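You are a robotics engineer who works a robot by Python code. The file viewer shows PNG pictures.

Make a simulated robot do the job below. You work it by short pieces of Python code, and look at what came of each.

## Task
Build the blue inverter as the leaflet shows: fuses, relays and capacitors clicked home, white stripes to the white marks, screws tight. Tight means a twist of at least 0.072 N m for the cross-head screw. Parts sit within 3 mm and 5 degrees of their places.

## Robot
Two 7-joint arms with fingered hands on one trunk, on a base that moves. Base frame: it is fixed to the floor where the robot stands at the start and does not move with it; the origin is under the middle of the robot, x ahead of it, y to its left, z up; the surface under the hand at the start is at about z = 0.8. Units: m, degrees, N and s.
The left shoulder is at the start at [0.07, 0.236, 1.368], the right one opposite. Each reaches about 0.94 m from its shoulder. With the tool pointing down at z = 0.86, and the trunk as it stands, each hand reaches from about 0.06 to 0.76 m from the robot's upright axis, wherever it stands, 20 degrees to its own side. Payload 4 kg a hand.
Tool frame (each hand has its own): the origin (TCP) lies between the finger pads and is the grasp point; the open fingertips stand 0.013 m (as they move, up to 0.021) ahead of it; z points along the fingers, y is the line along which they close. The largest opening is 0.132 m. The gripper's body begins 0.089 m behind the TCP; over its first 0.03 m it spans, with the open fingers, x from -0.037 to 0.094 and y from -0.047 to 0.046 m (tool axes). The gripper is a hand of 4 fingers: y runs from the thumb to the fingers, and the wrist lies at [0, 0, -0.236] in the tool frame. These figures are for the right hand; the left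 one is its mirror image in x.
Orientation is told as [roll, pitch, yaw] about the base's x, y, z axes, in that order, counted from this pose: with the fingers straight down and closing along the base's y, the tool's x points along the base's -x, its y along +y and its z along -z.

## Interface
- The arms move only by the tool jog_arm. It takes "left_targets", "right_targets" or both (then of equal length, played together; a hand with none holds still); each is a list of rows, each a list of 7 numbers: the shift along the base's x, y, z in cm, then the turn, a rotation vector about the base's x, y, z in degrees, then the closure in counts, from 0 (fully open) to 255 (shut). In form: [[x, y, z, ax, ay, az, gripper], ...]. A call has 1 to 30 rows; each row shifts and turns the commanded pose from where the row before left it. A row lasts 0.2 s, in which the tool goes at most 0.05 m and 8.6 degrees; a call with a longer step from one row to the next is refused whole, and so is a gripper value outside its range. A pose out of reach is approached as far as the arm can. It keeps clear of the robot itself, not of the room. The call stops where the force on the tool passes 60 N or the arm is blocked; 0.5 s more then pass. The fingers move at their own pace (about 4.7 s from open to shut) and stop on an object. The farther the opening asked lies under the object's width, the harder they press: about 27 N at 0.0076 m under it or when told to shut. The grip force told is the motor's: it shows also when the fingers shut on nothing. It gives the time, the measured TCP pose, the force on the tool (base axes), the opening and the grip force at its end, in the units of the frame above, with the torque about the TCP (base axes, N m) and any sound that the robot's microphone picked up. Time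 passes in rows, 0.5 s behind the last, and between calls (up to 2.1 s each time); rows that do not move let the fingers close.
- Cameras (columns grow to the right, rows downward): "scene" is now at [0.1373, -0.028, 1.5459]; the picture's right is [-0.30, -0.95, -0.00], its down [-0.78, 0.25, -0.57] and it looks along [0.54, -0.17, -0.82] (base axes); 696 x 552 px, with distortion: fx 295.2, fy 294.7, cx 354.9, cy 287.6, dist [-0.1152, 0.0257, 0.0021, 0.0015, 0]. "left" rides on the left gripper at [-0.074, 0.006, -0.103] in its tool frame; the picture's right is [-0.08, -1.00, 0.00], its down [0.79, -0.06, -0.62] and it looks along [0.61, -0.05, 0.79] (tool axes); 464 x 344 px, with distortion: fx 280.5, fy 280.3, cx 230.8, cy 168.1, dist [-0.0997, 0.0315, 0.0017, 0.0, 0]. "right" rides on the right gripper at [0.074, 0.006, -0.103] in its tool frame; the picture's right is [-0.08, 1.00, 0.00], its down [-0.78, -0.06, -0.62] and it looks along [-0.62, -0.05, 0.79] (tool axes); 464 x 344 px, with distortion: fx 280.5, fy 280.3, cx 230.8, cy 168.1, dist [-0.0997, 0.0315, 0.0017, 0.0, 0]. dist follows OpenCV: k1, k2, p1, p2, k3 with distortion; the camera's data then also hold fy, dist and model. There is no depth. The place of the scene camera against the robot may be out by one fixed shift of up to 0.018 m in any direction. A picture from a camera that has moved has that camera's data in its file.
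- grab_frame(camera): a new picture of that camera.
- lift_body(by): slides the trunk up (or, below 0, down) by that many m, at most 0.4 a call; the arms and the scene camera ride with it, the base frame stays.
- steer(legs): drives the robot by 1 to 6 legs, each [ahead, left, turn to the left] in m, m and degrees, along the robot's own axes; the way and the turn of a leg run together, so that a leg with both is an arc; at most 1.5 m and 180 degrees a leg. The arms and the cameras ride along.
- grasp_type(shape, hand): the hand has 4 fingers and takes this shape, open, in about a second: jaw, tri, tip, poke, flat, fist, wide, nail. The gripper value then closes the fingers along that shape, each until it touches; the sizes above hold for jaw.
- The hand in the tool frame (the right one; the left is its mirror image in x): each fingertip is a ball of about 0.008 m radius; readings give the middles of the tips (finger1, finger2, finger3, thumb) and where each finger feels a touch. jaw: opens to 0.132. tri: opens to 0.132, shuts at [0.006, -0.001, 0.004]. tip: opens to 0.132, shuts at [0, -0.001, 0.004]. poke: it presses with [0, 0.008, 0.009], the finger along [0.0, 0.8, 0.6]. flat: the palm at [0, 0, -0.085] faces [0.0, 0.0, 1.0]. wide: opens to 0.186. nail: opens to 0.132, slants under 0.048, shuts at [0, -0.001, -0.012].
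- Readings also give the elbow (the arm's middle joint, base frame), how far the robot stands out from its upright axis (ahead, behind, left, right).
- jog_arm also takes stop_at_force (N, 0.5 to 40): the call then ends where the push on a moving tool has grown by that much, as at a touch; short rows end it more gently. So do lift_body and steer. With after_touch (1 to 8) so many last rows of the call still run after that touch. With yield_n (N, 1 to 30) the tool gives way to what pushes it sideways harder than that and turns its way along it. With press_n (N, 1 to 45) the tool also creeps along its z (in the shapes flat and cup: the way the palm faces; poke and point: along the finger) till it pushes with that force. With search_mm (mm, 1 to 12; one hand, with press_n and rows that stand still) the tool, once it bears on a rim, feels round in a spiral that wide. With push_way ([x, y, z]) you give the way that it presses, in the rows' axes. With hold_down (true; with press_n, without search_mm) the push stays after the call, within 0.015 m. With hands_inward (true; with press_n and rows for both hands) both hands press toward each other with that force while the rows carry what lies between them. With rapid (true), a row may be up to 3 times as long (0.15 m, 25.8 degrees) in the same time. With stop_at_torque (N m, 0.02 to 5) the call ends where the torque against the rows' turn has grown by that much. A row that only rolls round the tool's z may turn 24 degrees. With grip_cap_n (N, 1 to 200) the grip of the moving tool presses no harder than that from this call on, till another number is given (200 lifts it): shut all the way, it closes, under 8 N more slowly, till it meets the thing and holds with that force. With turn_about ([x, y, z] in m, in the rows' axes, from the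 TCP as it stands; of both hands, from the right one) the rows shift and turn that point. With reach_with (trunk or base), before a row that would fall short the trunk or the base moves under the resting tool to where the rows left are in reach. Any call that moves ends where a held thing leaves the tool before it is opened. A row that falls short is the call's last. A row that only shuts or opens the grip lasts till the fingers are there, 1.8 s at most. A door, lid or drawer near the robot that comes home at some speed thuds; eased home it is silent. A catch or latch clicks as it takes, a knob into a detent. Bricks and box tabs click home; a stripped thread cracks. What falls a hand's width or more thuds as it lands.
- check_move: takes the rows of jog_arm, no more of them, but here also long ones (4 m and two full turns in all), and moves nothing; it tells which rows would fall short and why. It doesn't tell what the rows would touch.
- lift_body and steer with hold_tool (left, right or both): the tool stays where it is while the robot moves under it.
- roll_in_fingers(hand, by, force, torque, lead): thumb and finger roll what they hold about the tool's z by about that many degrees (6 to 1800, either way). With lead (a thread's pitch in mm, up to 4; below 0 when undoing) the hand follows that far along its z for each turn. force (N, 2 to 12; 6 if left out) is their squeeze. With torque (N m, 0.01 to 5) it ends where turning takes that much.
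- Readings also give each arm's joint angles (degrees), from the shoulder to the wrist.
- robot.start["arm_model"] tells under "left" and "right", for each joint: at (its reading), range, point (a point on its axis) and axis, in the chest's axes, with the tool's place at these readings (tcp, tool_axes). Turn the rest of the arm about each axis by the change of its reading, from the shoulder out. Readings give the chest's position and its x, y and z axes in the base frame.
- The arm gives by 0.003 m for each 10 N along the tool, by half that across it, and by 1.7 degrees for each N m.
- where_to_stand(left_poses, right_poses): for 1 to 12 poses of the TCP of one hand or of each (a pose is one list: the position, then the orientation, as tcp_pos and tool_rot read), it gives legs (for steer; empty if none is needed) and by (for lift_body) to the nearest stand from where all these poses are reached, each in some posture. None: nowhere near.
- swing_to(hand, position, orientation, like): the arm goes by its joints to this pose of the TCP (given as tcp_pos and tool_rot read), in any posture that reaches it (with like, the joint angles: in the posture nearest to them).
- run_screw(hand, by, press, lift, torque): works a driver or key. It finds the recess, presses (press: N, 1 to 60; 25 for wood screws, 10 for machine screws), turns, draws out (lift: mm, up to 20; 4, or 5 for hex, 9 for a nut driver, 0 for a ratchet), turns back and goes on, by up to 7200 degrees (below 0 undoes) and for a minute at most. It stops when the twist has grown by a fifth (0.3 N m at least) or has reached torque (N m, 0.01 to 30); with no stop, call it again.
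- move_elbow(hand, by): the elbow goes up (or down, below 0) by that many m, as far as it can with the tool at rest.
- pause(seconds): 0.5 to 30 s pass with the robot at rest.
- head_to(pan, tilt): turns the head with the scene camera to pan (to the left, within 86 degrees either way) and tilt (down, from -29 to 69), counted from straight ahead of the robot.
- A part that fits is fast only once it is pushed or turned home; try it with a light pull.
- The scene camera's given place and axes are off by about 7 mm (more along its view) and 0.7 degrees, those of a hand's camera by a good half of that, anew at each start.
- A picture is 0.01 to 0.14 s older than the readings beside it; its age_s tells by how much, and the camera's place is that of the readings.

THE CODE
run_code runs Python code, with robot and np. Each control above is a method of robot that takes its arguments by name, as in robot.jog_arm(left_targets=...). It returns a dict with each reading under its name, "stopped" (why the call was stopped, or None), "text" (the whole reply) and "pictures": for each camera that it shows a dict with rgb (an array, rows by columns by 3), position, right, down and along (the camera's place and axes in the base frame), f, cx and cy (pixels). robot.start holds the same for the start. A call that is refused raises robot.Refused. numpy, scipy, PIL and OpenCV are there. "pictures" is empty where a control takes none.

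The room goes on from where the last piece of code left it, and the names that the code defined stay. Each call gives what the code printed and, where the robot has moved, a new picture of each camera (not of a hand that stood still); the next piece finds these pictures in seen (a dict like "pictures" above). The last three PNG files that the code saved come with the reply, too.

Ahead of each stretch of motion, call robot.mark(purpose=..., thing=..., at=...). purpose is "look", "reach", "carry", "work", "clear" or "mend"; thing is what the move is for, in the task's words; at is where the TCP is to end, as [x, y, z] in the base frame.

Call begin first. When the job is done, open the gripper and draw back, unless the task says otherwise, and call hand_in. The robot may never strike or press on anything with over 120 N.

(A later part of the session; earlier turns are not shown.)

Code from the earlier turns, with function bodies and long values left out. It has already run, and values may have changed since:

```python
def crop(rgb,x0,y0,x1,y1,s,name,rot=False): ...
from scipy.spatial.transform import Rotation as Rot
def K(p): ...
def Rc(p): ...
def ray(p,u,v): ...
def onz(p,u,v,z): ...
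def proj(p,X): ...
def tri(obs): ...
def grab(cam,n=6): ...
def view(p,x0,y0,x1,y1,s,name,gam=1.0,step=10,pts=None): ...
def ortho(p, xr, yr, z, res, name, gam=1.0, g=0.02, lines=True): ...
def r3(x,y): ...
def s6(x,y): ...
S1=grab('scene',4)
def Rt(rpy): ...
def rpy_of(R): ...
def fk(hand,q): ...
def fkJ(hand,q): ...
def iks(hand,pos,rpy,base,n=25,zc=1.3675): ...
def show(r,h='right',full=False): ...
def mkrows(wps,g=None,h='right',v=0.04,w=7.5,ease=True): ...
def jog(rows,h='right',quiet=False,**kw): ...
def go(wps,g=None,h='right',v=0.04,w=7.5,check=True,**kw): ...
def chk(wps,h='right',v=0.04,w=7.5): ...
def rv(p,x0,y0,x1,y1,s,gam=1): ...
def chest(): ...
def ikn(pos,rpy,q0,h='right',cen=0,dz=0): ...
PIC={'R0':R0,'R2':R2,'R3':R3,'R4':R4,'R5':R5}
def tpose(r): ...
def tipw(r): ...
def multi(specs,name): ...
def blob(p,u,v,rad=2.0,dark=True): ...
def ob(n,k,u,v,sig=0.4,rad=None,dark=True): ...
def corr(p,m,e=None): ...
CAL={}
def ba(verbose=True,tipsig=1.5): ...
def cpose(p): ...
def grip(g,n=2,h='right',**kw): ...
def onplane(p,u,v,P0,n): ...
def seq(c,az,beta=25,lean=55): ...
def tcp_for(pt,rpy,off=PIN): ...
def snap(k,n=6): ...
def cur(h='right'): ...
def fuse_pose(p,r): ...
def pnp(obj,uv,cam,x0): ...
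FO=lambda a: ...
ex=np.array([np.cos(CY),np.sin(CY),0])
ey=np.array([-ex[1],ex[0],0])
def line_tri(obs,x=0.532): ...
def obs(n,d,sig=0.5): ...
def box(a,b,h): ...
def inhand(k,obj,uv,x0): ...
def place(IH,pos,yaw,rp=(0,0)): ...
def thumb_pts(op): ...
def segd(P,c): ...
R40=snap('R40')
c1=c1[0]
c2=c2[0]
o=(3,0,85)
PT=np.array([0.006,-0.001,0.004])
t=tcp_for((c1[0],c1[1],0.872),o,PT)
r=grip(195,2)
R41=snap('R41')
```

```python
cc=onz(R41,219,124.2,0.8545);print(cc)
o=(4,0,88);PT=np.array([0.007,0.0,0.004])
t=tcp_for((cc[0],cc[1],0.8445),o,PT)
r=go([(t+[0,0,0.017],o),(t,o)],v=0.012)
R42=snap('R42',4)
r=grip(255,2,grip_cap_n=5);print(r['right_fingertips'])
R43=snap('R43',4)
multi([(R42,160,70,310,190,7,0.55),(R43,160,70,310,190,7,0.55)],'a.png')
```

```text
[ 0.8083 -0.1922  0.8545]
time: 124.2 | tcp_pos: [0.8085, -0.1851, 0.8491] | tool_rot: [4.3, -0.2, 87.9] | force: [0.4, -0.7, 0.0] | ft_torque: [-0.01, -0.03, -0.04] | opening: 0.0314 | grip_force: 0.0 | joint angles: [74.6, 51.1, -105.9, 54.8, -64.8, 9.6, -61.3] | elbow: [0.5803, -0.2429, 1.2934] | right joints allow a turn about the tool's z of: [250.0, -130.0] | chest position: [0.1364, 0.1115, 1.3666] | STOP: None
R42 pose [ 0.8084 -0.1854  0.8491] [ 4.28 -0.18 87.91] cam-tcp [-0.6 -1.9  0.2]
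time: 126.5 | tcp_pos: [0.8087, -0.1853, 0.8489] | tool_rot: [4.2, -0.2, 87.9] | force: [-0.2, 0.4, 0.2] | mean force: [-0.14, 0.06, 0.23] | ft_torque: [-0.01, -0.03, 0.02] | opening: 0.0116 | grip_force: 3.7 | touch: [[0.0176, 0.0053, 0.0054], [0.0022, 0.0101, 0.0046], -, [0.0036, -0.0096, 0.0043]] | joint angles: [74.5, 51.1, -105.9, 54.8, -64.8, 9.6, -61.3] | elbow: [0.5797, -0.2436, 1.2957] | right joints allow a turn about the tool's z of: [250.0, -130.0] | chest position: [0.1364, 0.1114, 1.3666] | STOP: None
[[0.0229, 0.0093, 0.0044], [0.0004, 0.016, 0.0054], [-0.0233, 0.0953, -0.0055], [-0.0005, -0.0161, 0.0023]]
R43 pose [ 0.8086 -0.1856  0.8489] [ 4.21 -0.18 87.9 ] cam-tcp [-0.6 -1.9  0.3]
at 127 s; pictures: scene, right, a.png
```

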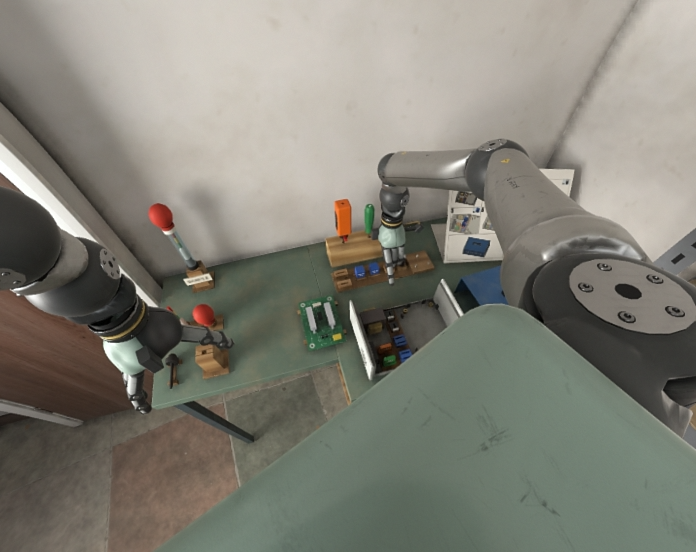

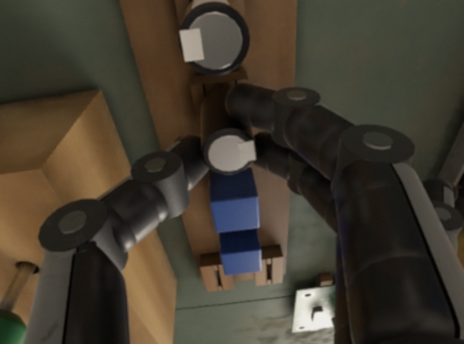

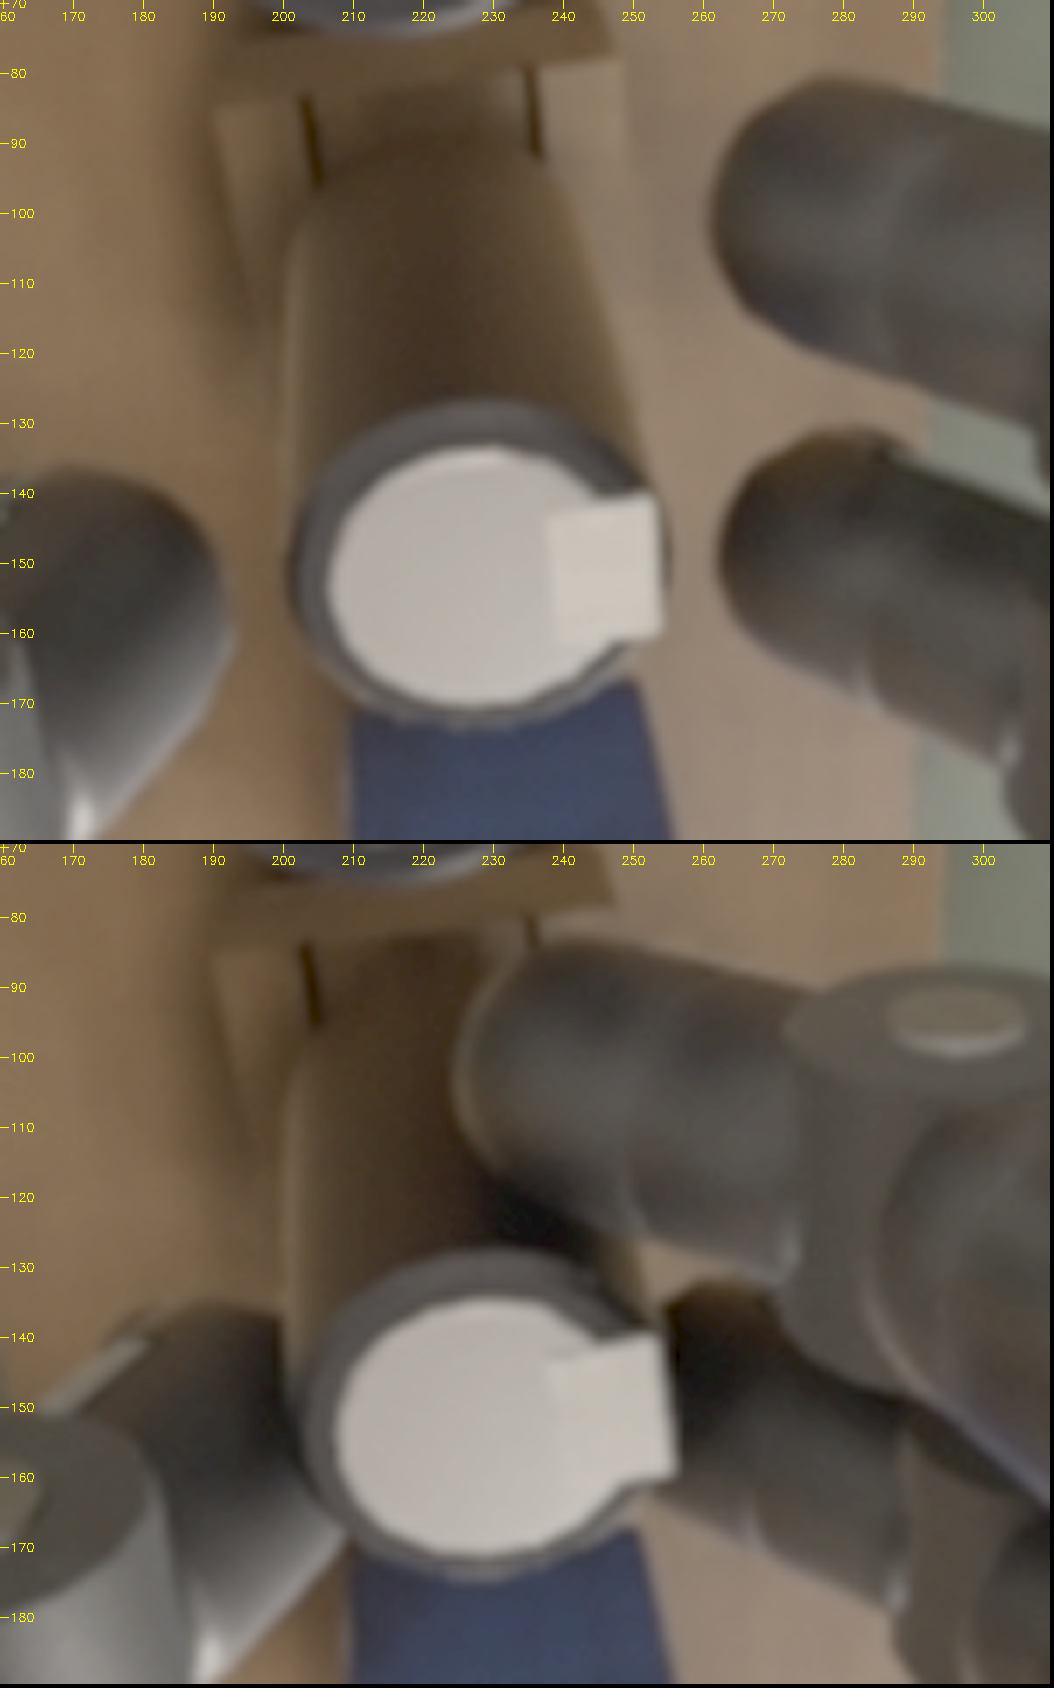

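```python
robot.mark(purpose="carry",thing="capacitor",at=[0.638,-0.117,0.86])
r=jog([[0,0,0,0,0,0,255],[0,0,0.3,0,0,0,255],[0,0,0.6,0,0,0,255],[0,0,0.9,0,0,0,255],[0,0,1.2,0,0,0,255]],grip_cap_n=9);print(r['right_fingertips'])
R44=snap('R44',6);S44=snap('S44')
obs('A1',{'R32':(43.5,37),'R30':(66,31.5),'R4':(217.5,88.2)});obs('A2',{'R32':(49.5,51),'R30':(70.3,42.5),'R4':(218.8,92.6)})
obs('A3',{'R32':(58.7,74),'R30':(77,63.5),'R4':(221.3,103)});obs('A4',{'R32':(31.3,9.8),'R30':(56.3,7.7),'R4':(214.8,77.5)})
obs('A5',{'R32':(93,70),'R30':(107.3,60),'R4':(236.5,99.5)});obs('A6',{'R32':(70,5),'R30':(90,3.5),'R4':(230.7,74)})
obs('B1',{'R4':(175.2,97.8),'R2':(222.8,12)});obs('B2',{'R4':(176.8,102.3),'R2':(226.5,13.2)})
obs('Bw',{'R4':(189,87.3),'R30':(4.3,25.5)});obs('Bw2',{'R4':(193.3,105.6),'R30':(22.5,63.5),'R2':(235.8,2.8)})
ba(False);X=CAL['X'];TC=CAL['tool']
for n in ['A1','A2','A3','A4','A5','A6','B1','B2','Bw','Bw2']: print(n,X[n],CAL['sd'][n].round(1))
multi([(R44,170,65,290,185,9,0.5),(S44,365,235,425,300,8,0.7)],'a.png')
```

```text
time: 128.0 | tcp_pos: [0.8083, -0.1844, 0.88] | tool_rot: [4.2, -0.1, 87.7] | force: [0.0, 0.3, -0.7] | ft_torque: [0.02, -0.01, 0.04] | opening: 0.0109 | grip_force: 6.4 | touch: [[0.0174, 0.0043, 0.0052], [0.0025, 0.0093, 0.0056], -, [0.0042, -0.0086, 0.0037]] | joint angles: [77.9, 53.9, -105.0, 59.3, -68.3, 8.2, -60.5] | elbow: [0.5752, -0.2583, 1.3121] | right joints allow a turn about the tool's z of: [240.0, -130.0] | chest position: [0.1362, 0.1113, 1.3666] | STOP: None
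[[0.0229, 0.0093, 0.0044], [0.0, 0.0147, 0.0048], [-0.0233, 0.0778, 0.004], [-0.0005, -0.0161, 0.0023]]
R44 pose [ 0.8084 -0.1846  0.88  ] [ 4.19 -0.14 87.76] cam-tcp [ 0.8 -1.4  0.2]
mount R [ 1.7 -0.2  6.5] [-0.4  -0.22 -0.01] sd [0.3 0.3 0.4] [0.08 0.07 0.08]  S [ 0.1  3.7 -4.7] [ 0.04 -0.19  0.69]
A1 [ 0.6038 -0.1272  0.8283] [0.6 0.5 1.4]
A2 [ 0.6042 -0.1221  0.8275] [0.7 0.5 1.4]
A3 [ 0.6045 -0.1128  0.8285] [0.7 0.6 1.4]
A4 [ 0.6037 -0.1369  0.8283] [0.6 0.4 1.3]
A5 [ 0.5903 -0.1118  0.8277] [0.6 0.6 1.6]
A6 [ 0.5895 -0.1362  0.8278] [0.5 0.4 1.4]
B1 [ 0.6438 -0.1288  0.8295] [0.7 0.7 2.3]
B2 [ 0.6441 -0.124   0.8289] [0.7 0.8 2.2]
Bw [ 0.6288 -0.1338  0.8278] [0.8 0.4 1.3]
Bw2 [ 0.6301 -0.1168  0.8273] [0.6 0.5 1.2]
at 128 s; pictures: scene, right, a.png
```

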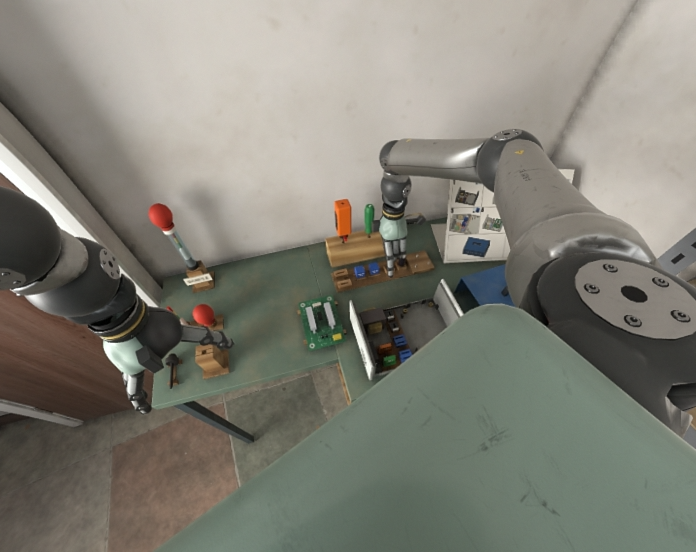

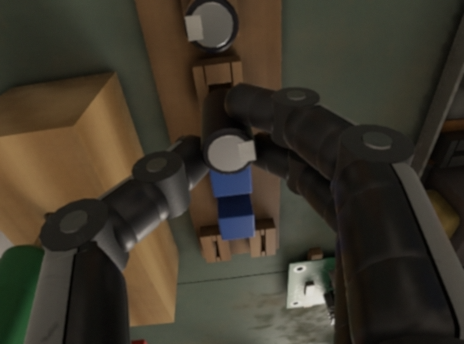

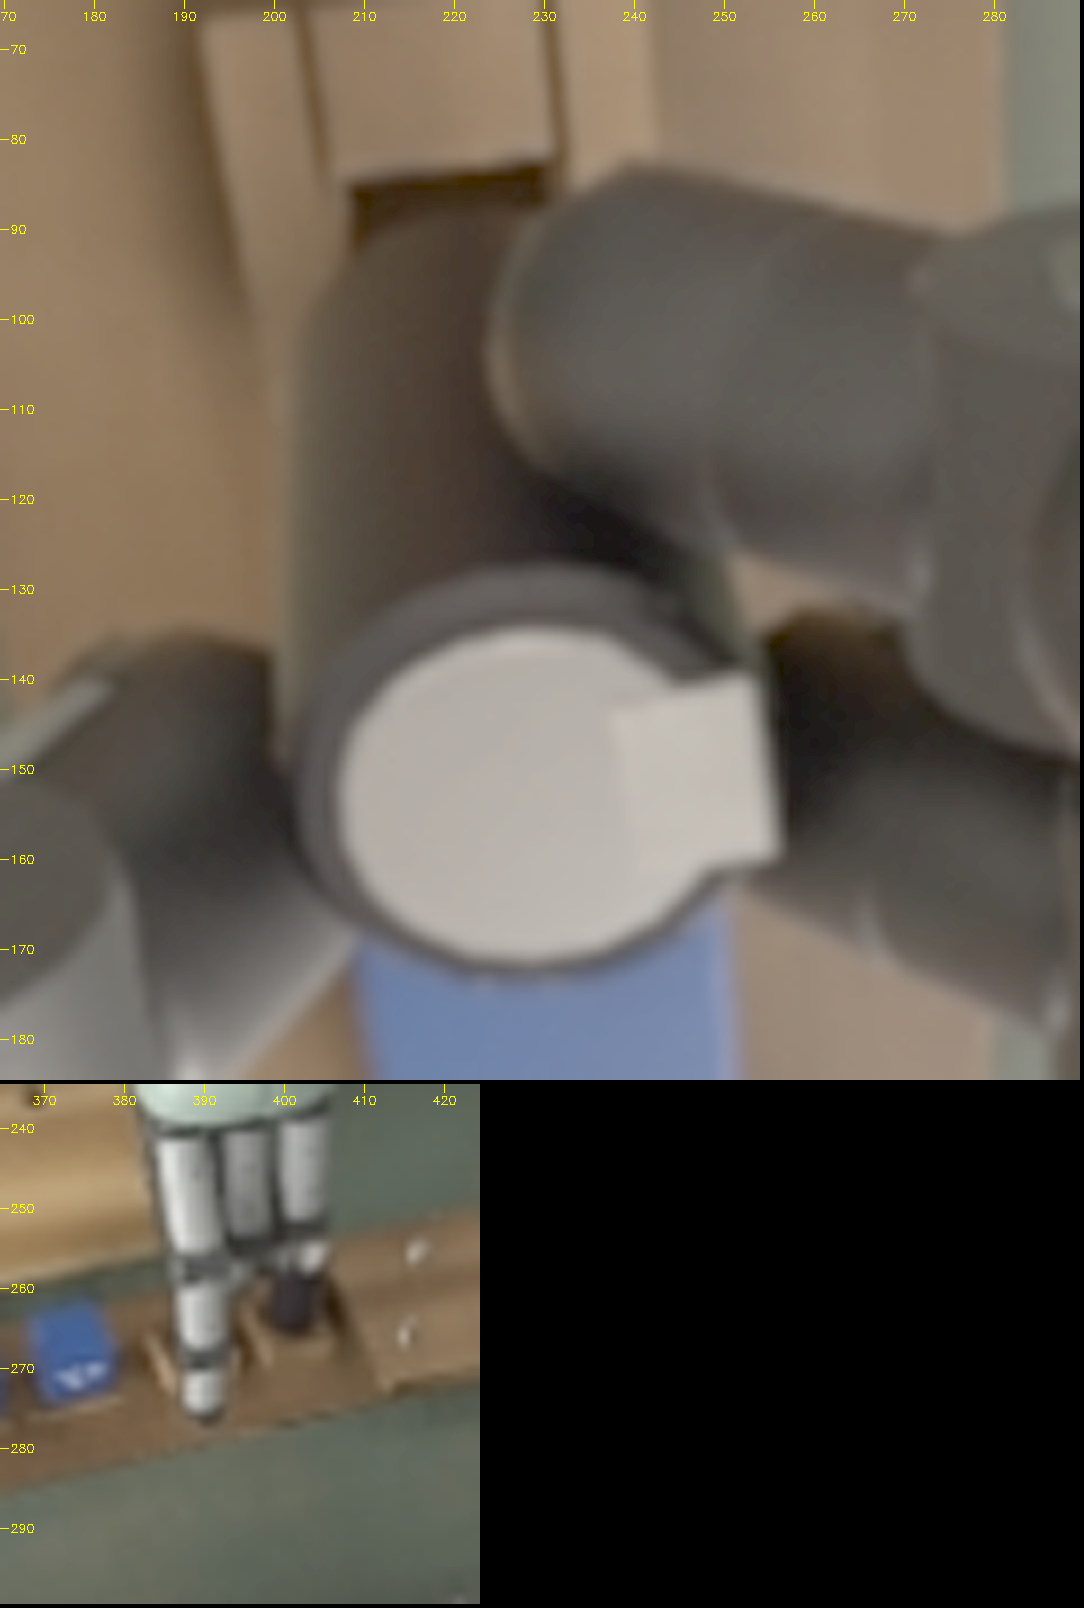

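```python
def capyaw(k,a,b,ztop):
    C=corr(PIC[k],CAL['m']['R']);d=onz(C,*b,ztop)-onz(C,*a,ztop);return np.degrees(np.arctan2(d[1],d[0]))-90
p42,R42r=cpose(PIC['R42']);p44,R44r=cpose(PIC['R44']);zt=0.8545+p44[2]-p42[2]
y0=capyaw('R42',(252.8,139.6),(254.3,160.2),0.8545);y1=capyaw('R44',(253.2,139.5),(256.6,159.8),zt);print(y0,y1)
C=corr(PIC['R42'],CAL['m']['R']);top42=onz(C,228.2,152,0.8545);print('top',top42,'holder edge mid',[onz(C,219,81,z_) for z_ in (0.8135,0.8145,0.8155)])
top=onz(R44,228.9,152.6,zt);print(top)
IH=(R44r.T@(top-[0,0,0.040]-p44),R44r.T@Rot.from_euler('z',y1-y0-0.8,degrees=True).as_matrix());print(IH[0])
SA=np.mean([X[n] for n in('A3','A4','A5','A6')],0);ZC=SA[2];SB=SA+0.040*ex;print(SA,SB)
t,R=place(IH,SB+[0,0,0.02],-1.65);print(t,rpy_of(R))
wp=[((0.79,-0.18,0.912),None),((0.68,t[1]-0.012,0.922),R),(t+[0,0,0.022],R),(t,R)]
r=go(wp,v=0.025)
R45=snap('R45');S45=snap('S45')
multi([(R45,170,55,290,185,9,0.5),(S45,365,290,425,345,6,0.6)],'a.png')
```

```text
-0.18335851324182784 4.219370480858274
top [ 0.8073 -0.1921  0.8545] holder edge mid [array([ 0.8072, -0.2065,  0.8135]), array([ 0.8072, -0.2069,  0.8145]), array([ 0.8072, -0.2072,  0.8155])]
[ 0.807  -0.191   0.8854]
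[ 0.0065 -0.0013  0.0346]
[ 0.597  -0.1244  0.8281] [ 0.637  -0.1256  0.8281]
[ 0.639  -0.1194  0.8827] [ 4.1947 -0.1413 82.5062]
time: 130.7 | tcp_pos: [0.637, -0.1202, 0.8816] | tool_rot: [4.3, 0.0, 83.1] | force: [-0.3, -0.6, -0.5] | ft_torque: [0.03, 0.01, 0.0] | opening: 0.0109 | grip_force: 6.3 | touch: [[0.0175, 0.005, 0.0053], [0.0013, 0.0104, 0.0042], -, [0.0038, -0.0094, 0.0037]] | joint angles: [74.4, 69.8, -103.2, 106.7, -66.4, -9.4, -28.0] | elbow: [0.5187, -0.3342, 1.3204] | right joints allow a turn about the tool's z of: [200.0, -140.0] | chest position: [0.1352, 0.1106, 1.367] | STOP: None
R45 pose [ 0.6371 -0.1203  0.8814] [ 4.26  0.03 83.09] cam-tcp [ 0.9 -0.5 -1.2]
at 131 s; pictures: scene, right, a.png
```

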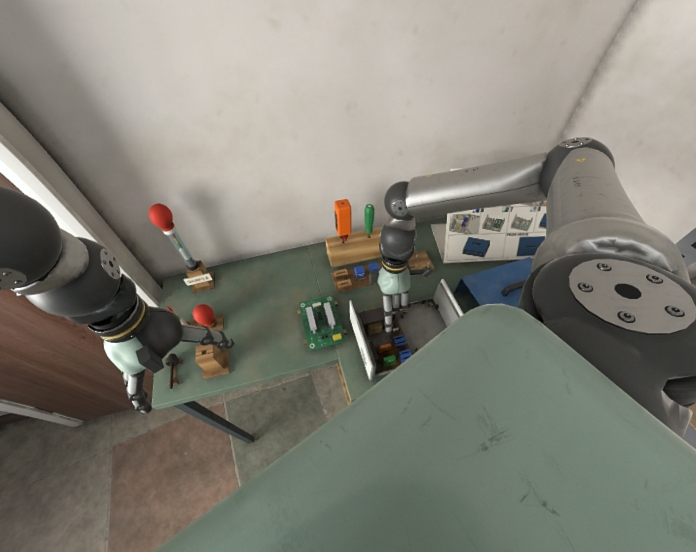

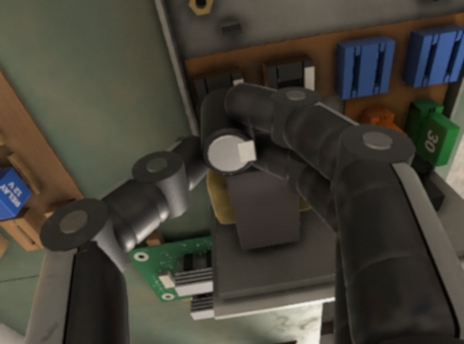

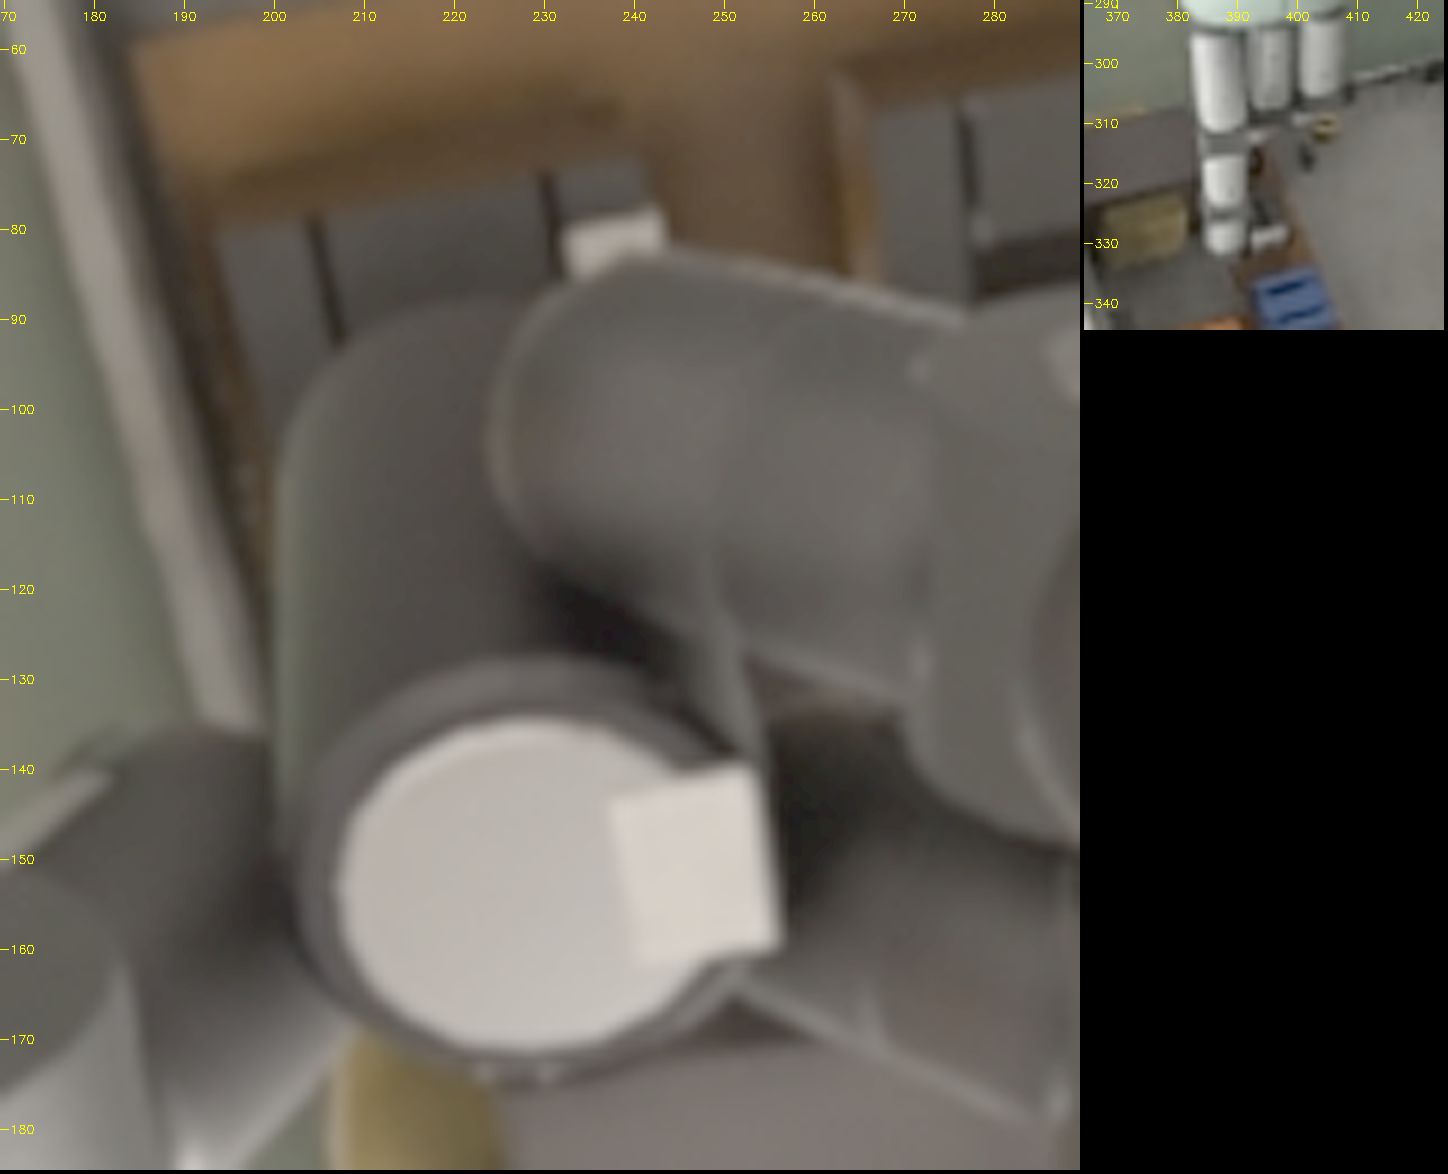

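```python
C=R45;e2=np.array([onz(C,*a,ZC) for a in [(203.8,78.2),(230,73.3)]]);sb=e2.mean(0)+0.0122*ey
p,R=cpose(PIC['R45']);cb=p+R@IH[0];print(e2,sb,cb,(sb-cb)*1000)
print('A from here',onz(C,276,64.7,ZC),X['A4'],onz(C,277.5,82.7,ZC),X['A1'])
th=np.radians(np.arange(0,360,20));ring=lambda c,r_:c+r_*np.stack([np.cos(th),np.sin(th),0*th],1)
view(R45,180,60,270,180,10,'a.png',gam=0.5,pts=list(ring(cb+[0,0,.0005],0.011))+list(ring(cb+[0,0,0.039],0.011)))
```

```text
[[ 0.6426 -0.1384  0.8281]
 [ 0.628  -0.1378  0.8281]] [ 0.6356 -0.1259  0.8281] [ 0.6351 -0.1266  0.8468] [  0.5133   0.662  -18.734 ]
A from here [ 0.6024 -0.1371  0.8281] [ 0.6037 -0.1369  0.8283] [ 0.6027 -0.1267  0.8281] [ 0.6038 -0.1272  0.8283]
at 131 s; pictures: a.png
```

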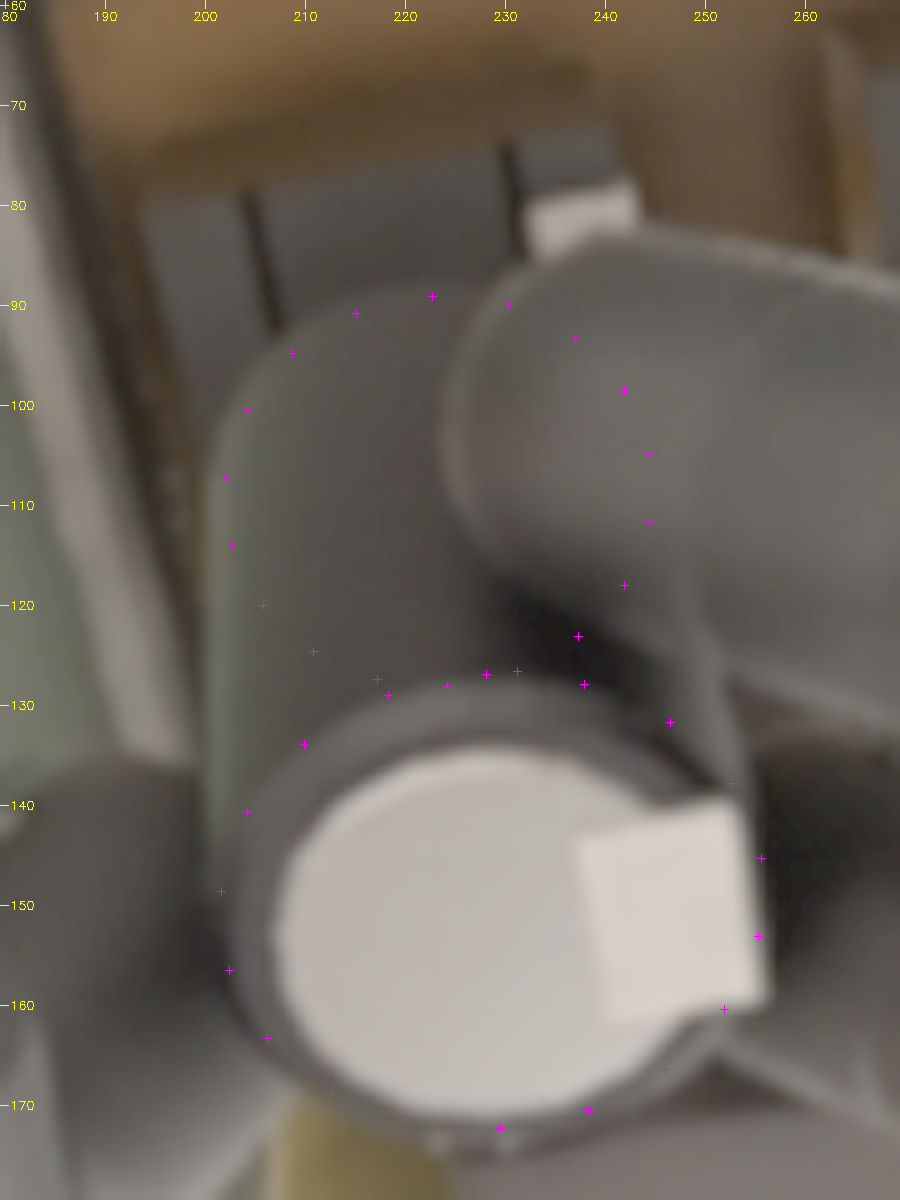

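```python
r=jog([[-0.03,0.075,-0.25,0,0,-0.25,255]]*2+[[0,0,-0.2,0,0,0,255]]*7,stop_at_force=3)
p,R=cur();gap=(p+R@IH[0])[2]-ZC;print('gap',gap,r['right_fingertips'])
R46=snap('R46')
view(R46,180,60,270,180,8,'a.png',gam=0.5)
```

```text
time: 133.1 | tcp_pos: [0.6388, -0.1182, 0.865] | tool_rot: [4.3, 0.0, 82.5] | force: [1.8, 1.0, 0.8] | ft_torque: [-0.02, -0.04, -0.03] | opening: 0.0108 | grip_force: 8.1 | touch: [[0.0174, 0.0044, 0.0054], [0.0021, 0.0101, 0.0043], -, [0.0041, -0.0089, 0.0042]] | joint angles: [74.2, 68.4, -105.7, 105.0, -63.6, -9.6, -28.0] | elbow: [0.5263, -0.3277, 1.3159] | right joints allow a turn about the tool's z of: [200.0, -150.0] | chest position: [0.135, 0.1108, 1.3669] | stopped in row 9 (right hand): the force on the tool changed by as much as was asked; the commanded pose now lies on the row's line, as far along as the tool got | STOP: stopped in row 9 (right hand): the force on the tool changed by as much as was asked; the commanded pose now lies on the row's line, as far along as the tool got
gap 0.0023838887505817086 [[0.0234, 0.0082, 0.0051], [0.0, 0.0147, 0.0048], [-0.0233, 0.0778, 0.004], [-0.0005, -0.0161, 0.0023]]
R46 pose [ 0.6387 -0.1182  0.8651] [ 4.28 -0.01 82.59] cam-tcp [-1.  -0.2  0.5]
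at 133 s; pictures: scene, right, a.png
```

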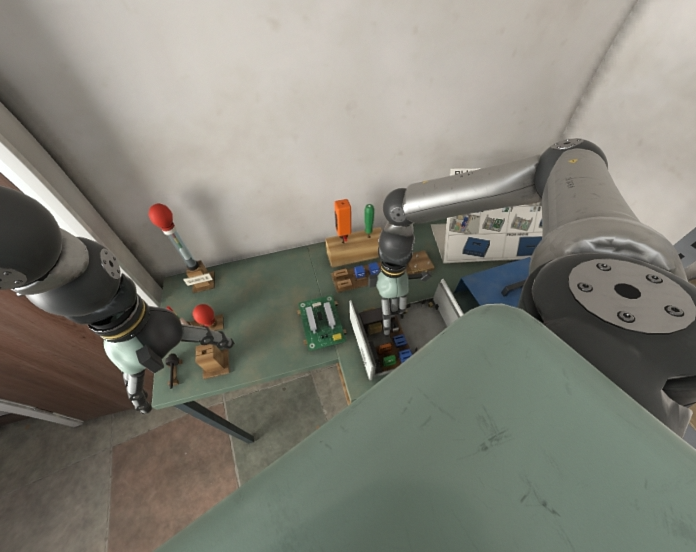

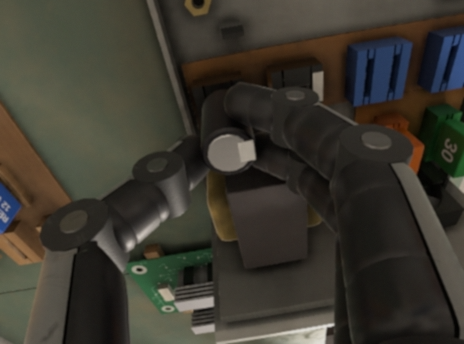

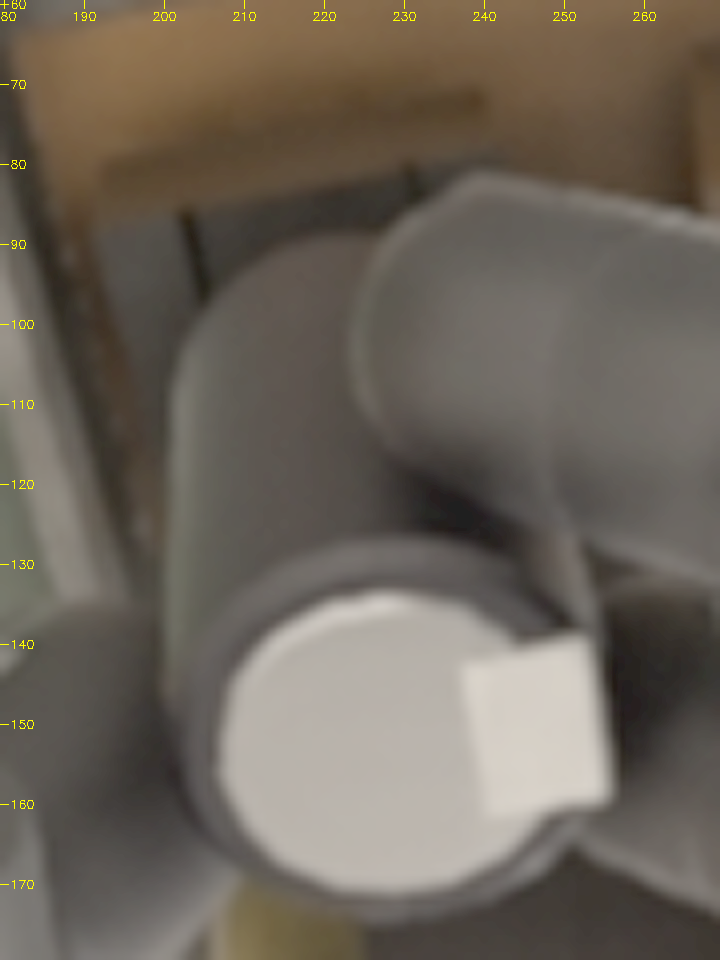

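```python
robot.mark(purpose="work",thing="capacitor",at=[0.6388,-0.1182,0.862])
r=grip(255,8,press_n=12,push_way=[0,0,-1],grip_cap_n=14)
p,R=cur();gap=(p+R@IH[0])[2]-ZC;print('gap',gap,r['right_fingertips'])
R47=snap('R47')
view(R47,180,60,270,185,8,'a.png',gam=0.5)
```

```text
time: 134.9 | tcp_pos: [0.6383, -0.118, 0.8617] | tool_rot: [4.3, 0.1, 82.5] | force: [0.7, 0.5, 9.6] | mean force: [0.07, 0.29, 8.45] | ft_torque: [-0.03, 0.01, -0.06] | opening: 0.0115 | grip_force: 14.1 | touch: [[0.0171, 0.0048, 0.0039], [0.0025, 0.0098, 0.0041], -, [0.0046, -0.009, 0.0032]] | joint angles: [73.6, 68.0, -105.8, 104.2, -63.0, -9.6, -28.3] | elbow: [0.5244, -0.3258, 1.3139] | right joints allow a turn about the tool's z of: [200.0, -150.0] | chest position: [0.1345, 0.1122, 1.3665] | STOP: None
gap -0.0009447393283998906 [[0.0225, 0.0078, 0.004], [0.0, 0.0147, 0.0048], [-0.0233, 0.0778, 0.004], [0.0001, -0.0143, 0.003]]
R47 pose [ 0.6386 -0.1182  0.8617] [ 4.24  0.05 82.49] cam-tcp [ 1.7 -1.6  0.3]
at 135 s; pictures: scene, right, a.png
```

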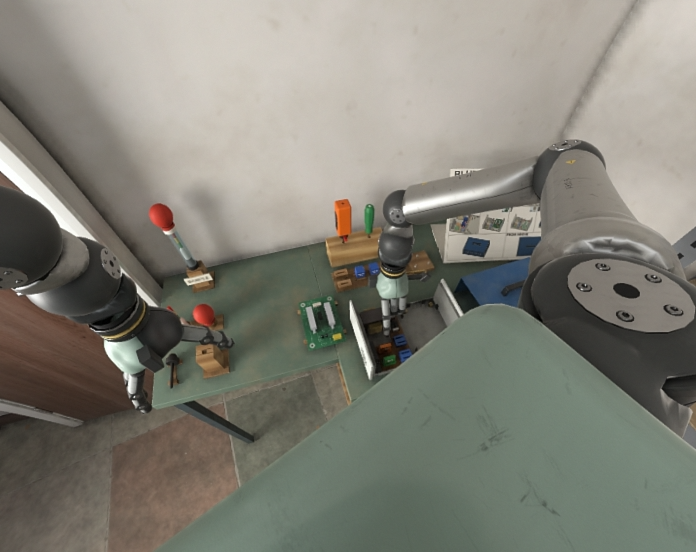

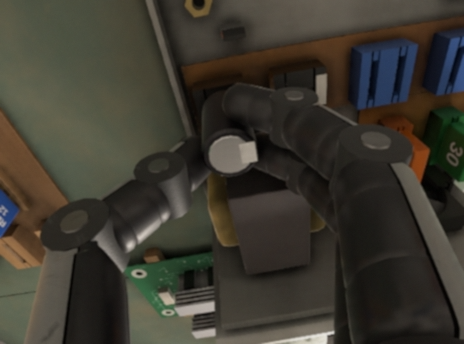

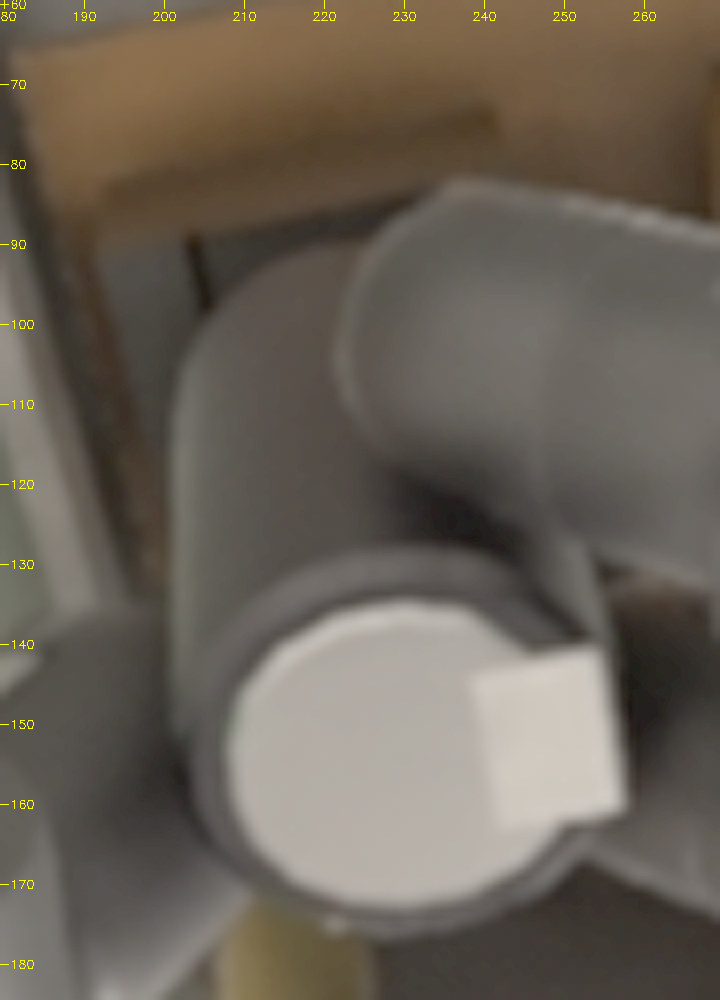

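```python
r=grip(255,7,press_n=17,push_way=[0,0,-1],grip_cap_n=20)
p,R=cur();gap=(p+R@IH[0])[2]-ZC;print('gap',gap,r['right_fingertips'])
R48=snap('R48')
view(R48,180,60,270,185,8,'a.png',gam=0.5)
```

```text
time: 136.5 | tcp_pos: [0.6376, -0.1163, 0.8567] | tool_rot: [4.1, 0.1, 82.5] | force: [0.4, -0.7, 15.9] | mean force: [0.59, 0.18, 12.61] | ft_torque: [-0.15, 0.05, -0.09] | opening: 0.0115 | grip_force: 20.1 | touch: [[0.0194, 0.0053, 0.0042], [0.003, 0.0099, 0.0044], -, [0.0029, -0.0091, 0.003]] | joint angles: [73.1, 67.5, -105.8, 103.6, -62.6, -9.8, -28.4] | elbow: [0.5233, -0.3255, 1.3131] | right joints allow a turn about the tool's z of: [200.0, -150.0] | chest position: [0.1341, 0.1111, 1.3663] | heard: snap | STOP: None
gap -0.005797524410338872 [[0.0232, 0.007, 0.0043], [-0.0003, 0.015, 0.0038], [-0.0233, 0.0778, 0.004], [0.0001, -0.0141, 0.0019]]
R48 pose [ 0.6379 -0.1165  0.8569] [ 4.11  0.11 82.45] cam-tcp [ 1.8 -1.2  1.2]
at 137 s; pictures: scene, right, a.png
```

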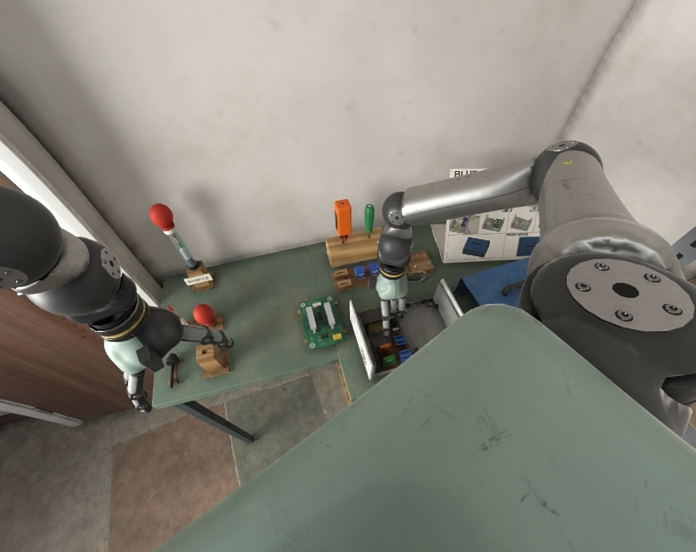

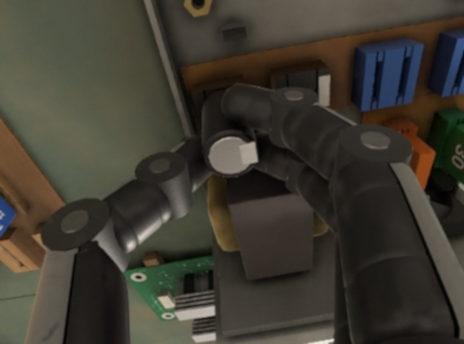

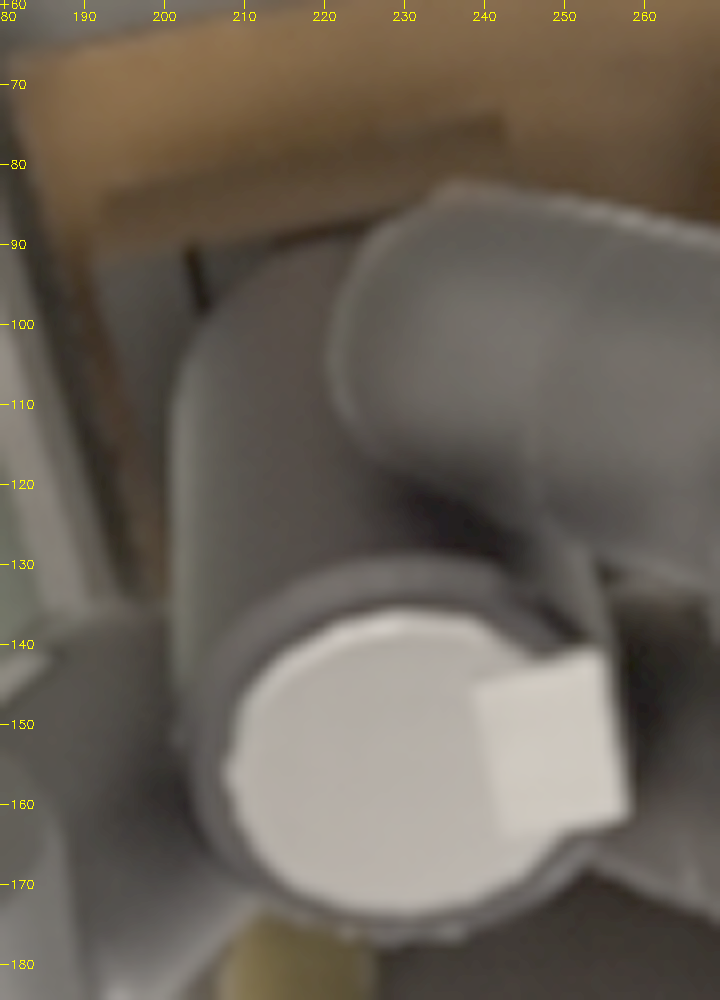

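```python
r=grip(255,5,press_n=2,push_way=[0,0,1])
p,R=cur()
assert p[2]<0.8635
robot.mark(purpose="clear",thing="capacitor",at=[0.64,-0.12,0.9])
r=grip(196,1,quiet=True)
robot.mark(purpose="reach",thing="capacitor",at=[0.814,-0.234,0.849])
o=(4,0,5);t=tcp_for((c2[0],c2[1],0.872),o,PT)
r=go([((p[0],p[1]-0.001,0.895),None),((0.69,-0.16,0.925),(4,0,65)),((0.79,-0.22,0.915),(4,0,15)),(t,o)],w=8)
R49=snap('R49')
view(R49,140,0,330,200,6,'a.png',gam=0.6,pts=[c2])
```

```text
time: 137.7 | tcp_pos: [0.6373, -0.1191, 0.8591] | tool_rot: [4.1, -0.2, 82.5] | force: [0.3, 1.3, -4.1] | mean force: [0.77, 0.9, -1.6] | ft_torque: [0.08, -0.05, -0.05] | opening: 0.0109 | grip_force: 19.7 | touch: [[0.0191, 0.0051, 0.0046], [0.003, 0.0102, 0.0039], -, [0.0026, -0.0083, 0.0032]] | joint angles: [73.2, 68.2, -105.5, 104.5, -62.9, -9.8, -28.4] | elbow: [0.5237, -0.329, 1.3145] | right joints allow a turn about the tool's z of: [200.0, -150.0] | chest position: [0.1351, 0.1105, 1.3664] | STOP: None
time: 142.3 | tcp_pos: [0.8144, -0.2356, 0.8738] | tool_rot: [3.6, 0.1, 4.8] | force: [0.9, 0.3, -0.1] | ft_torque: [0.0, 0.02, 0.0] | opening: 0.0323 | grip_force: 0.1 | joint angles: [72.9, 60.3, -98.1, 58.1, -64.8, 8.1, 14.8] | elbow: [0.5544, -0.2898, 1.3029] | right joints allow a turn about the tool's z of: [170.0, -200.0] | chest position: [0.1371, 0.1109, 1.3658] | STOP: None
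R49 pose [ 0.8145 -0.2353  0.8739] [3.68 0.08 4.81] cam-tcp [0.4 1.7 0.8]
at 142 s; pictures: scene, right, a.png
```

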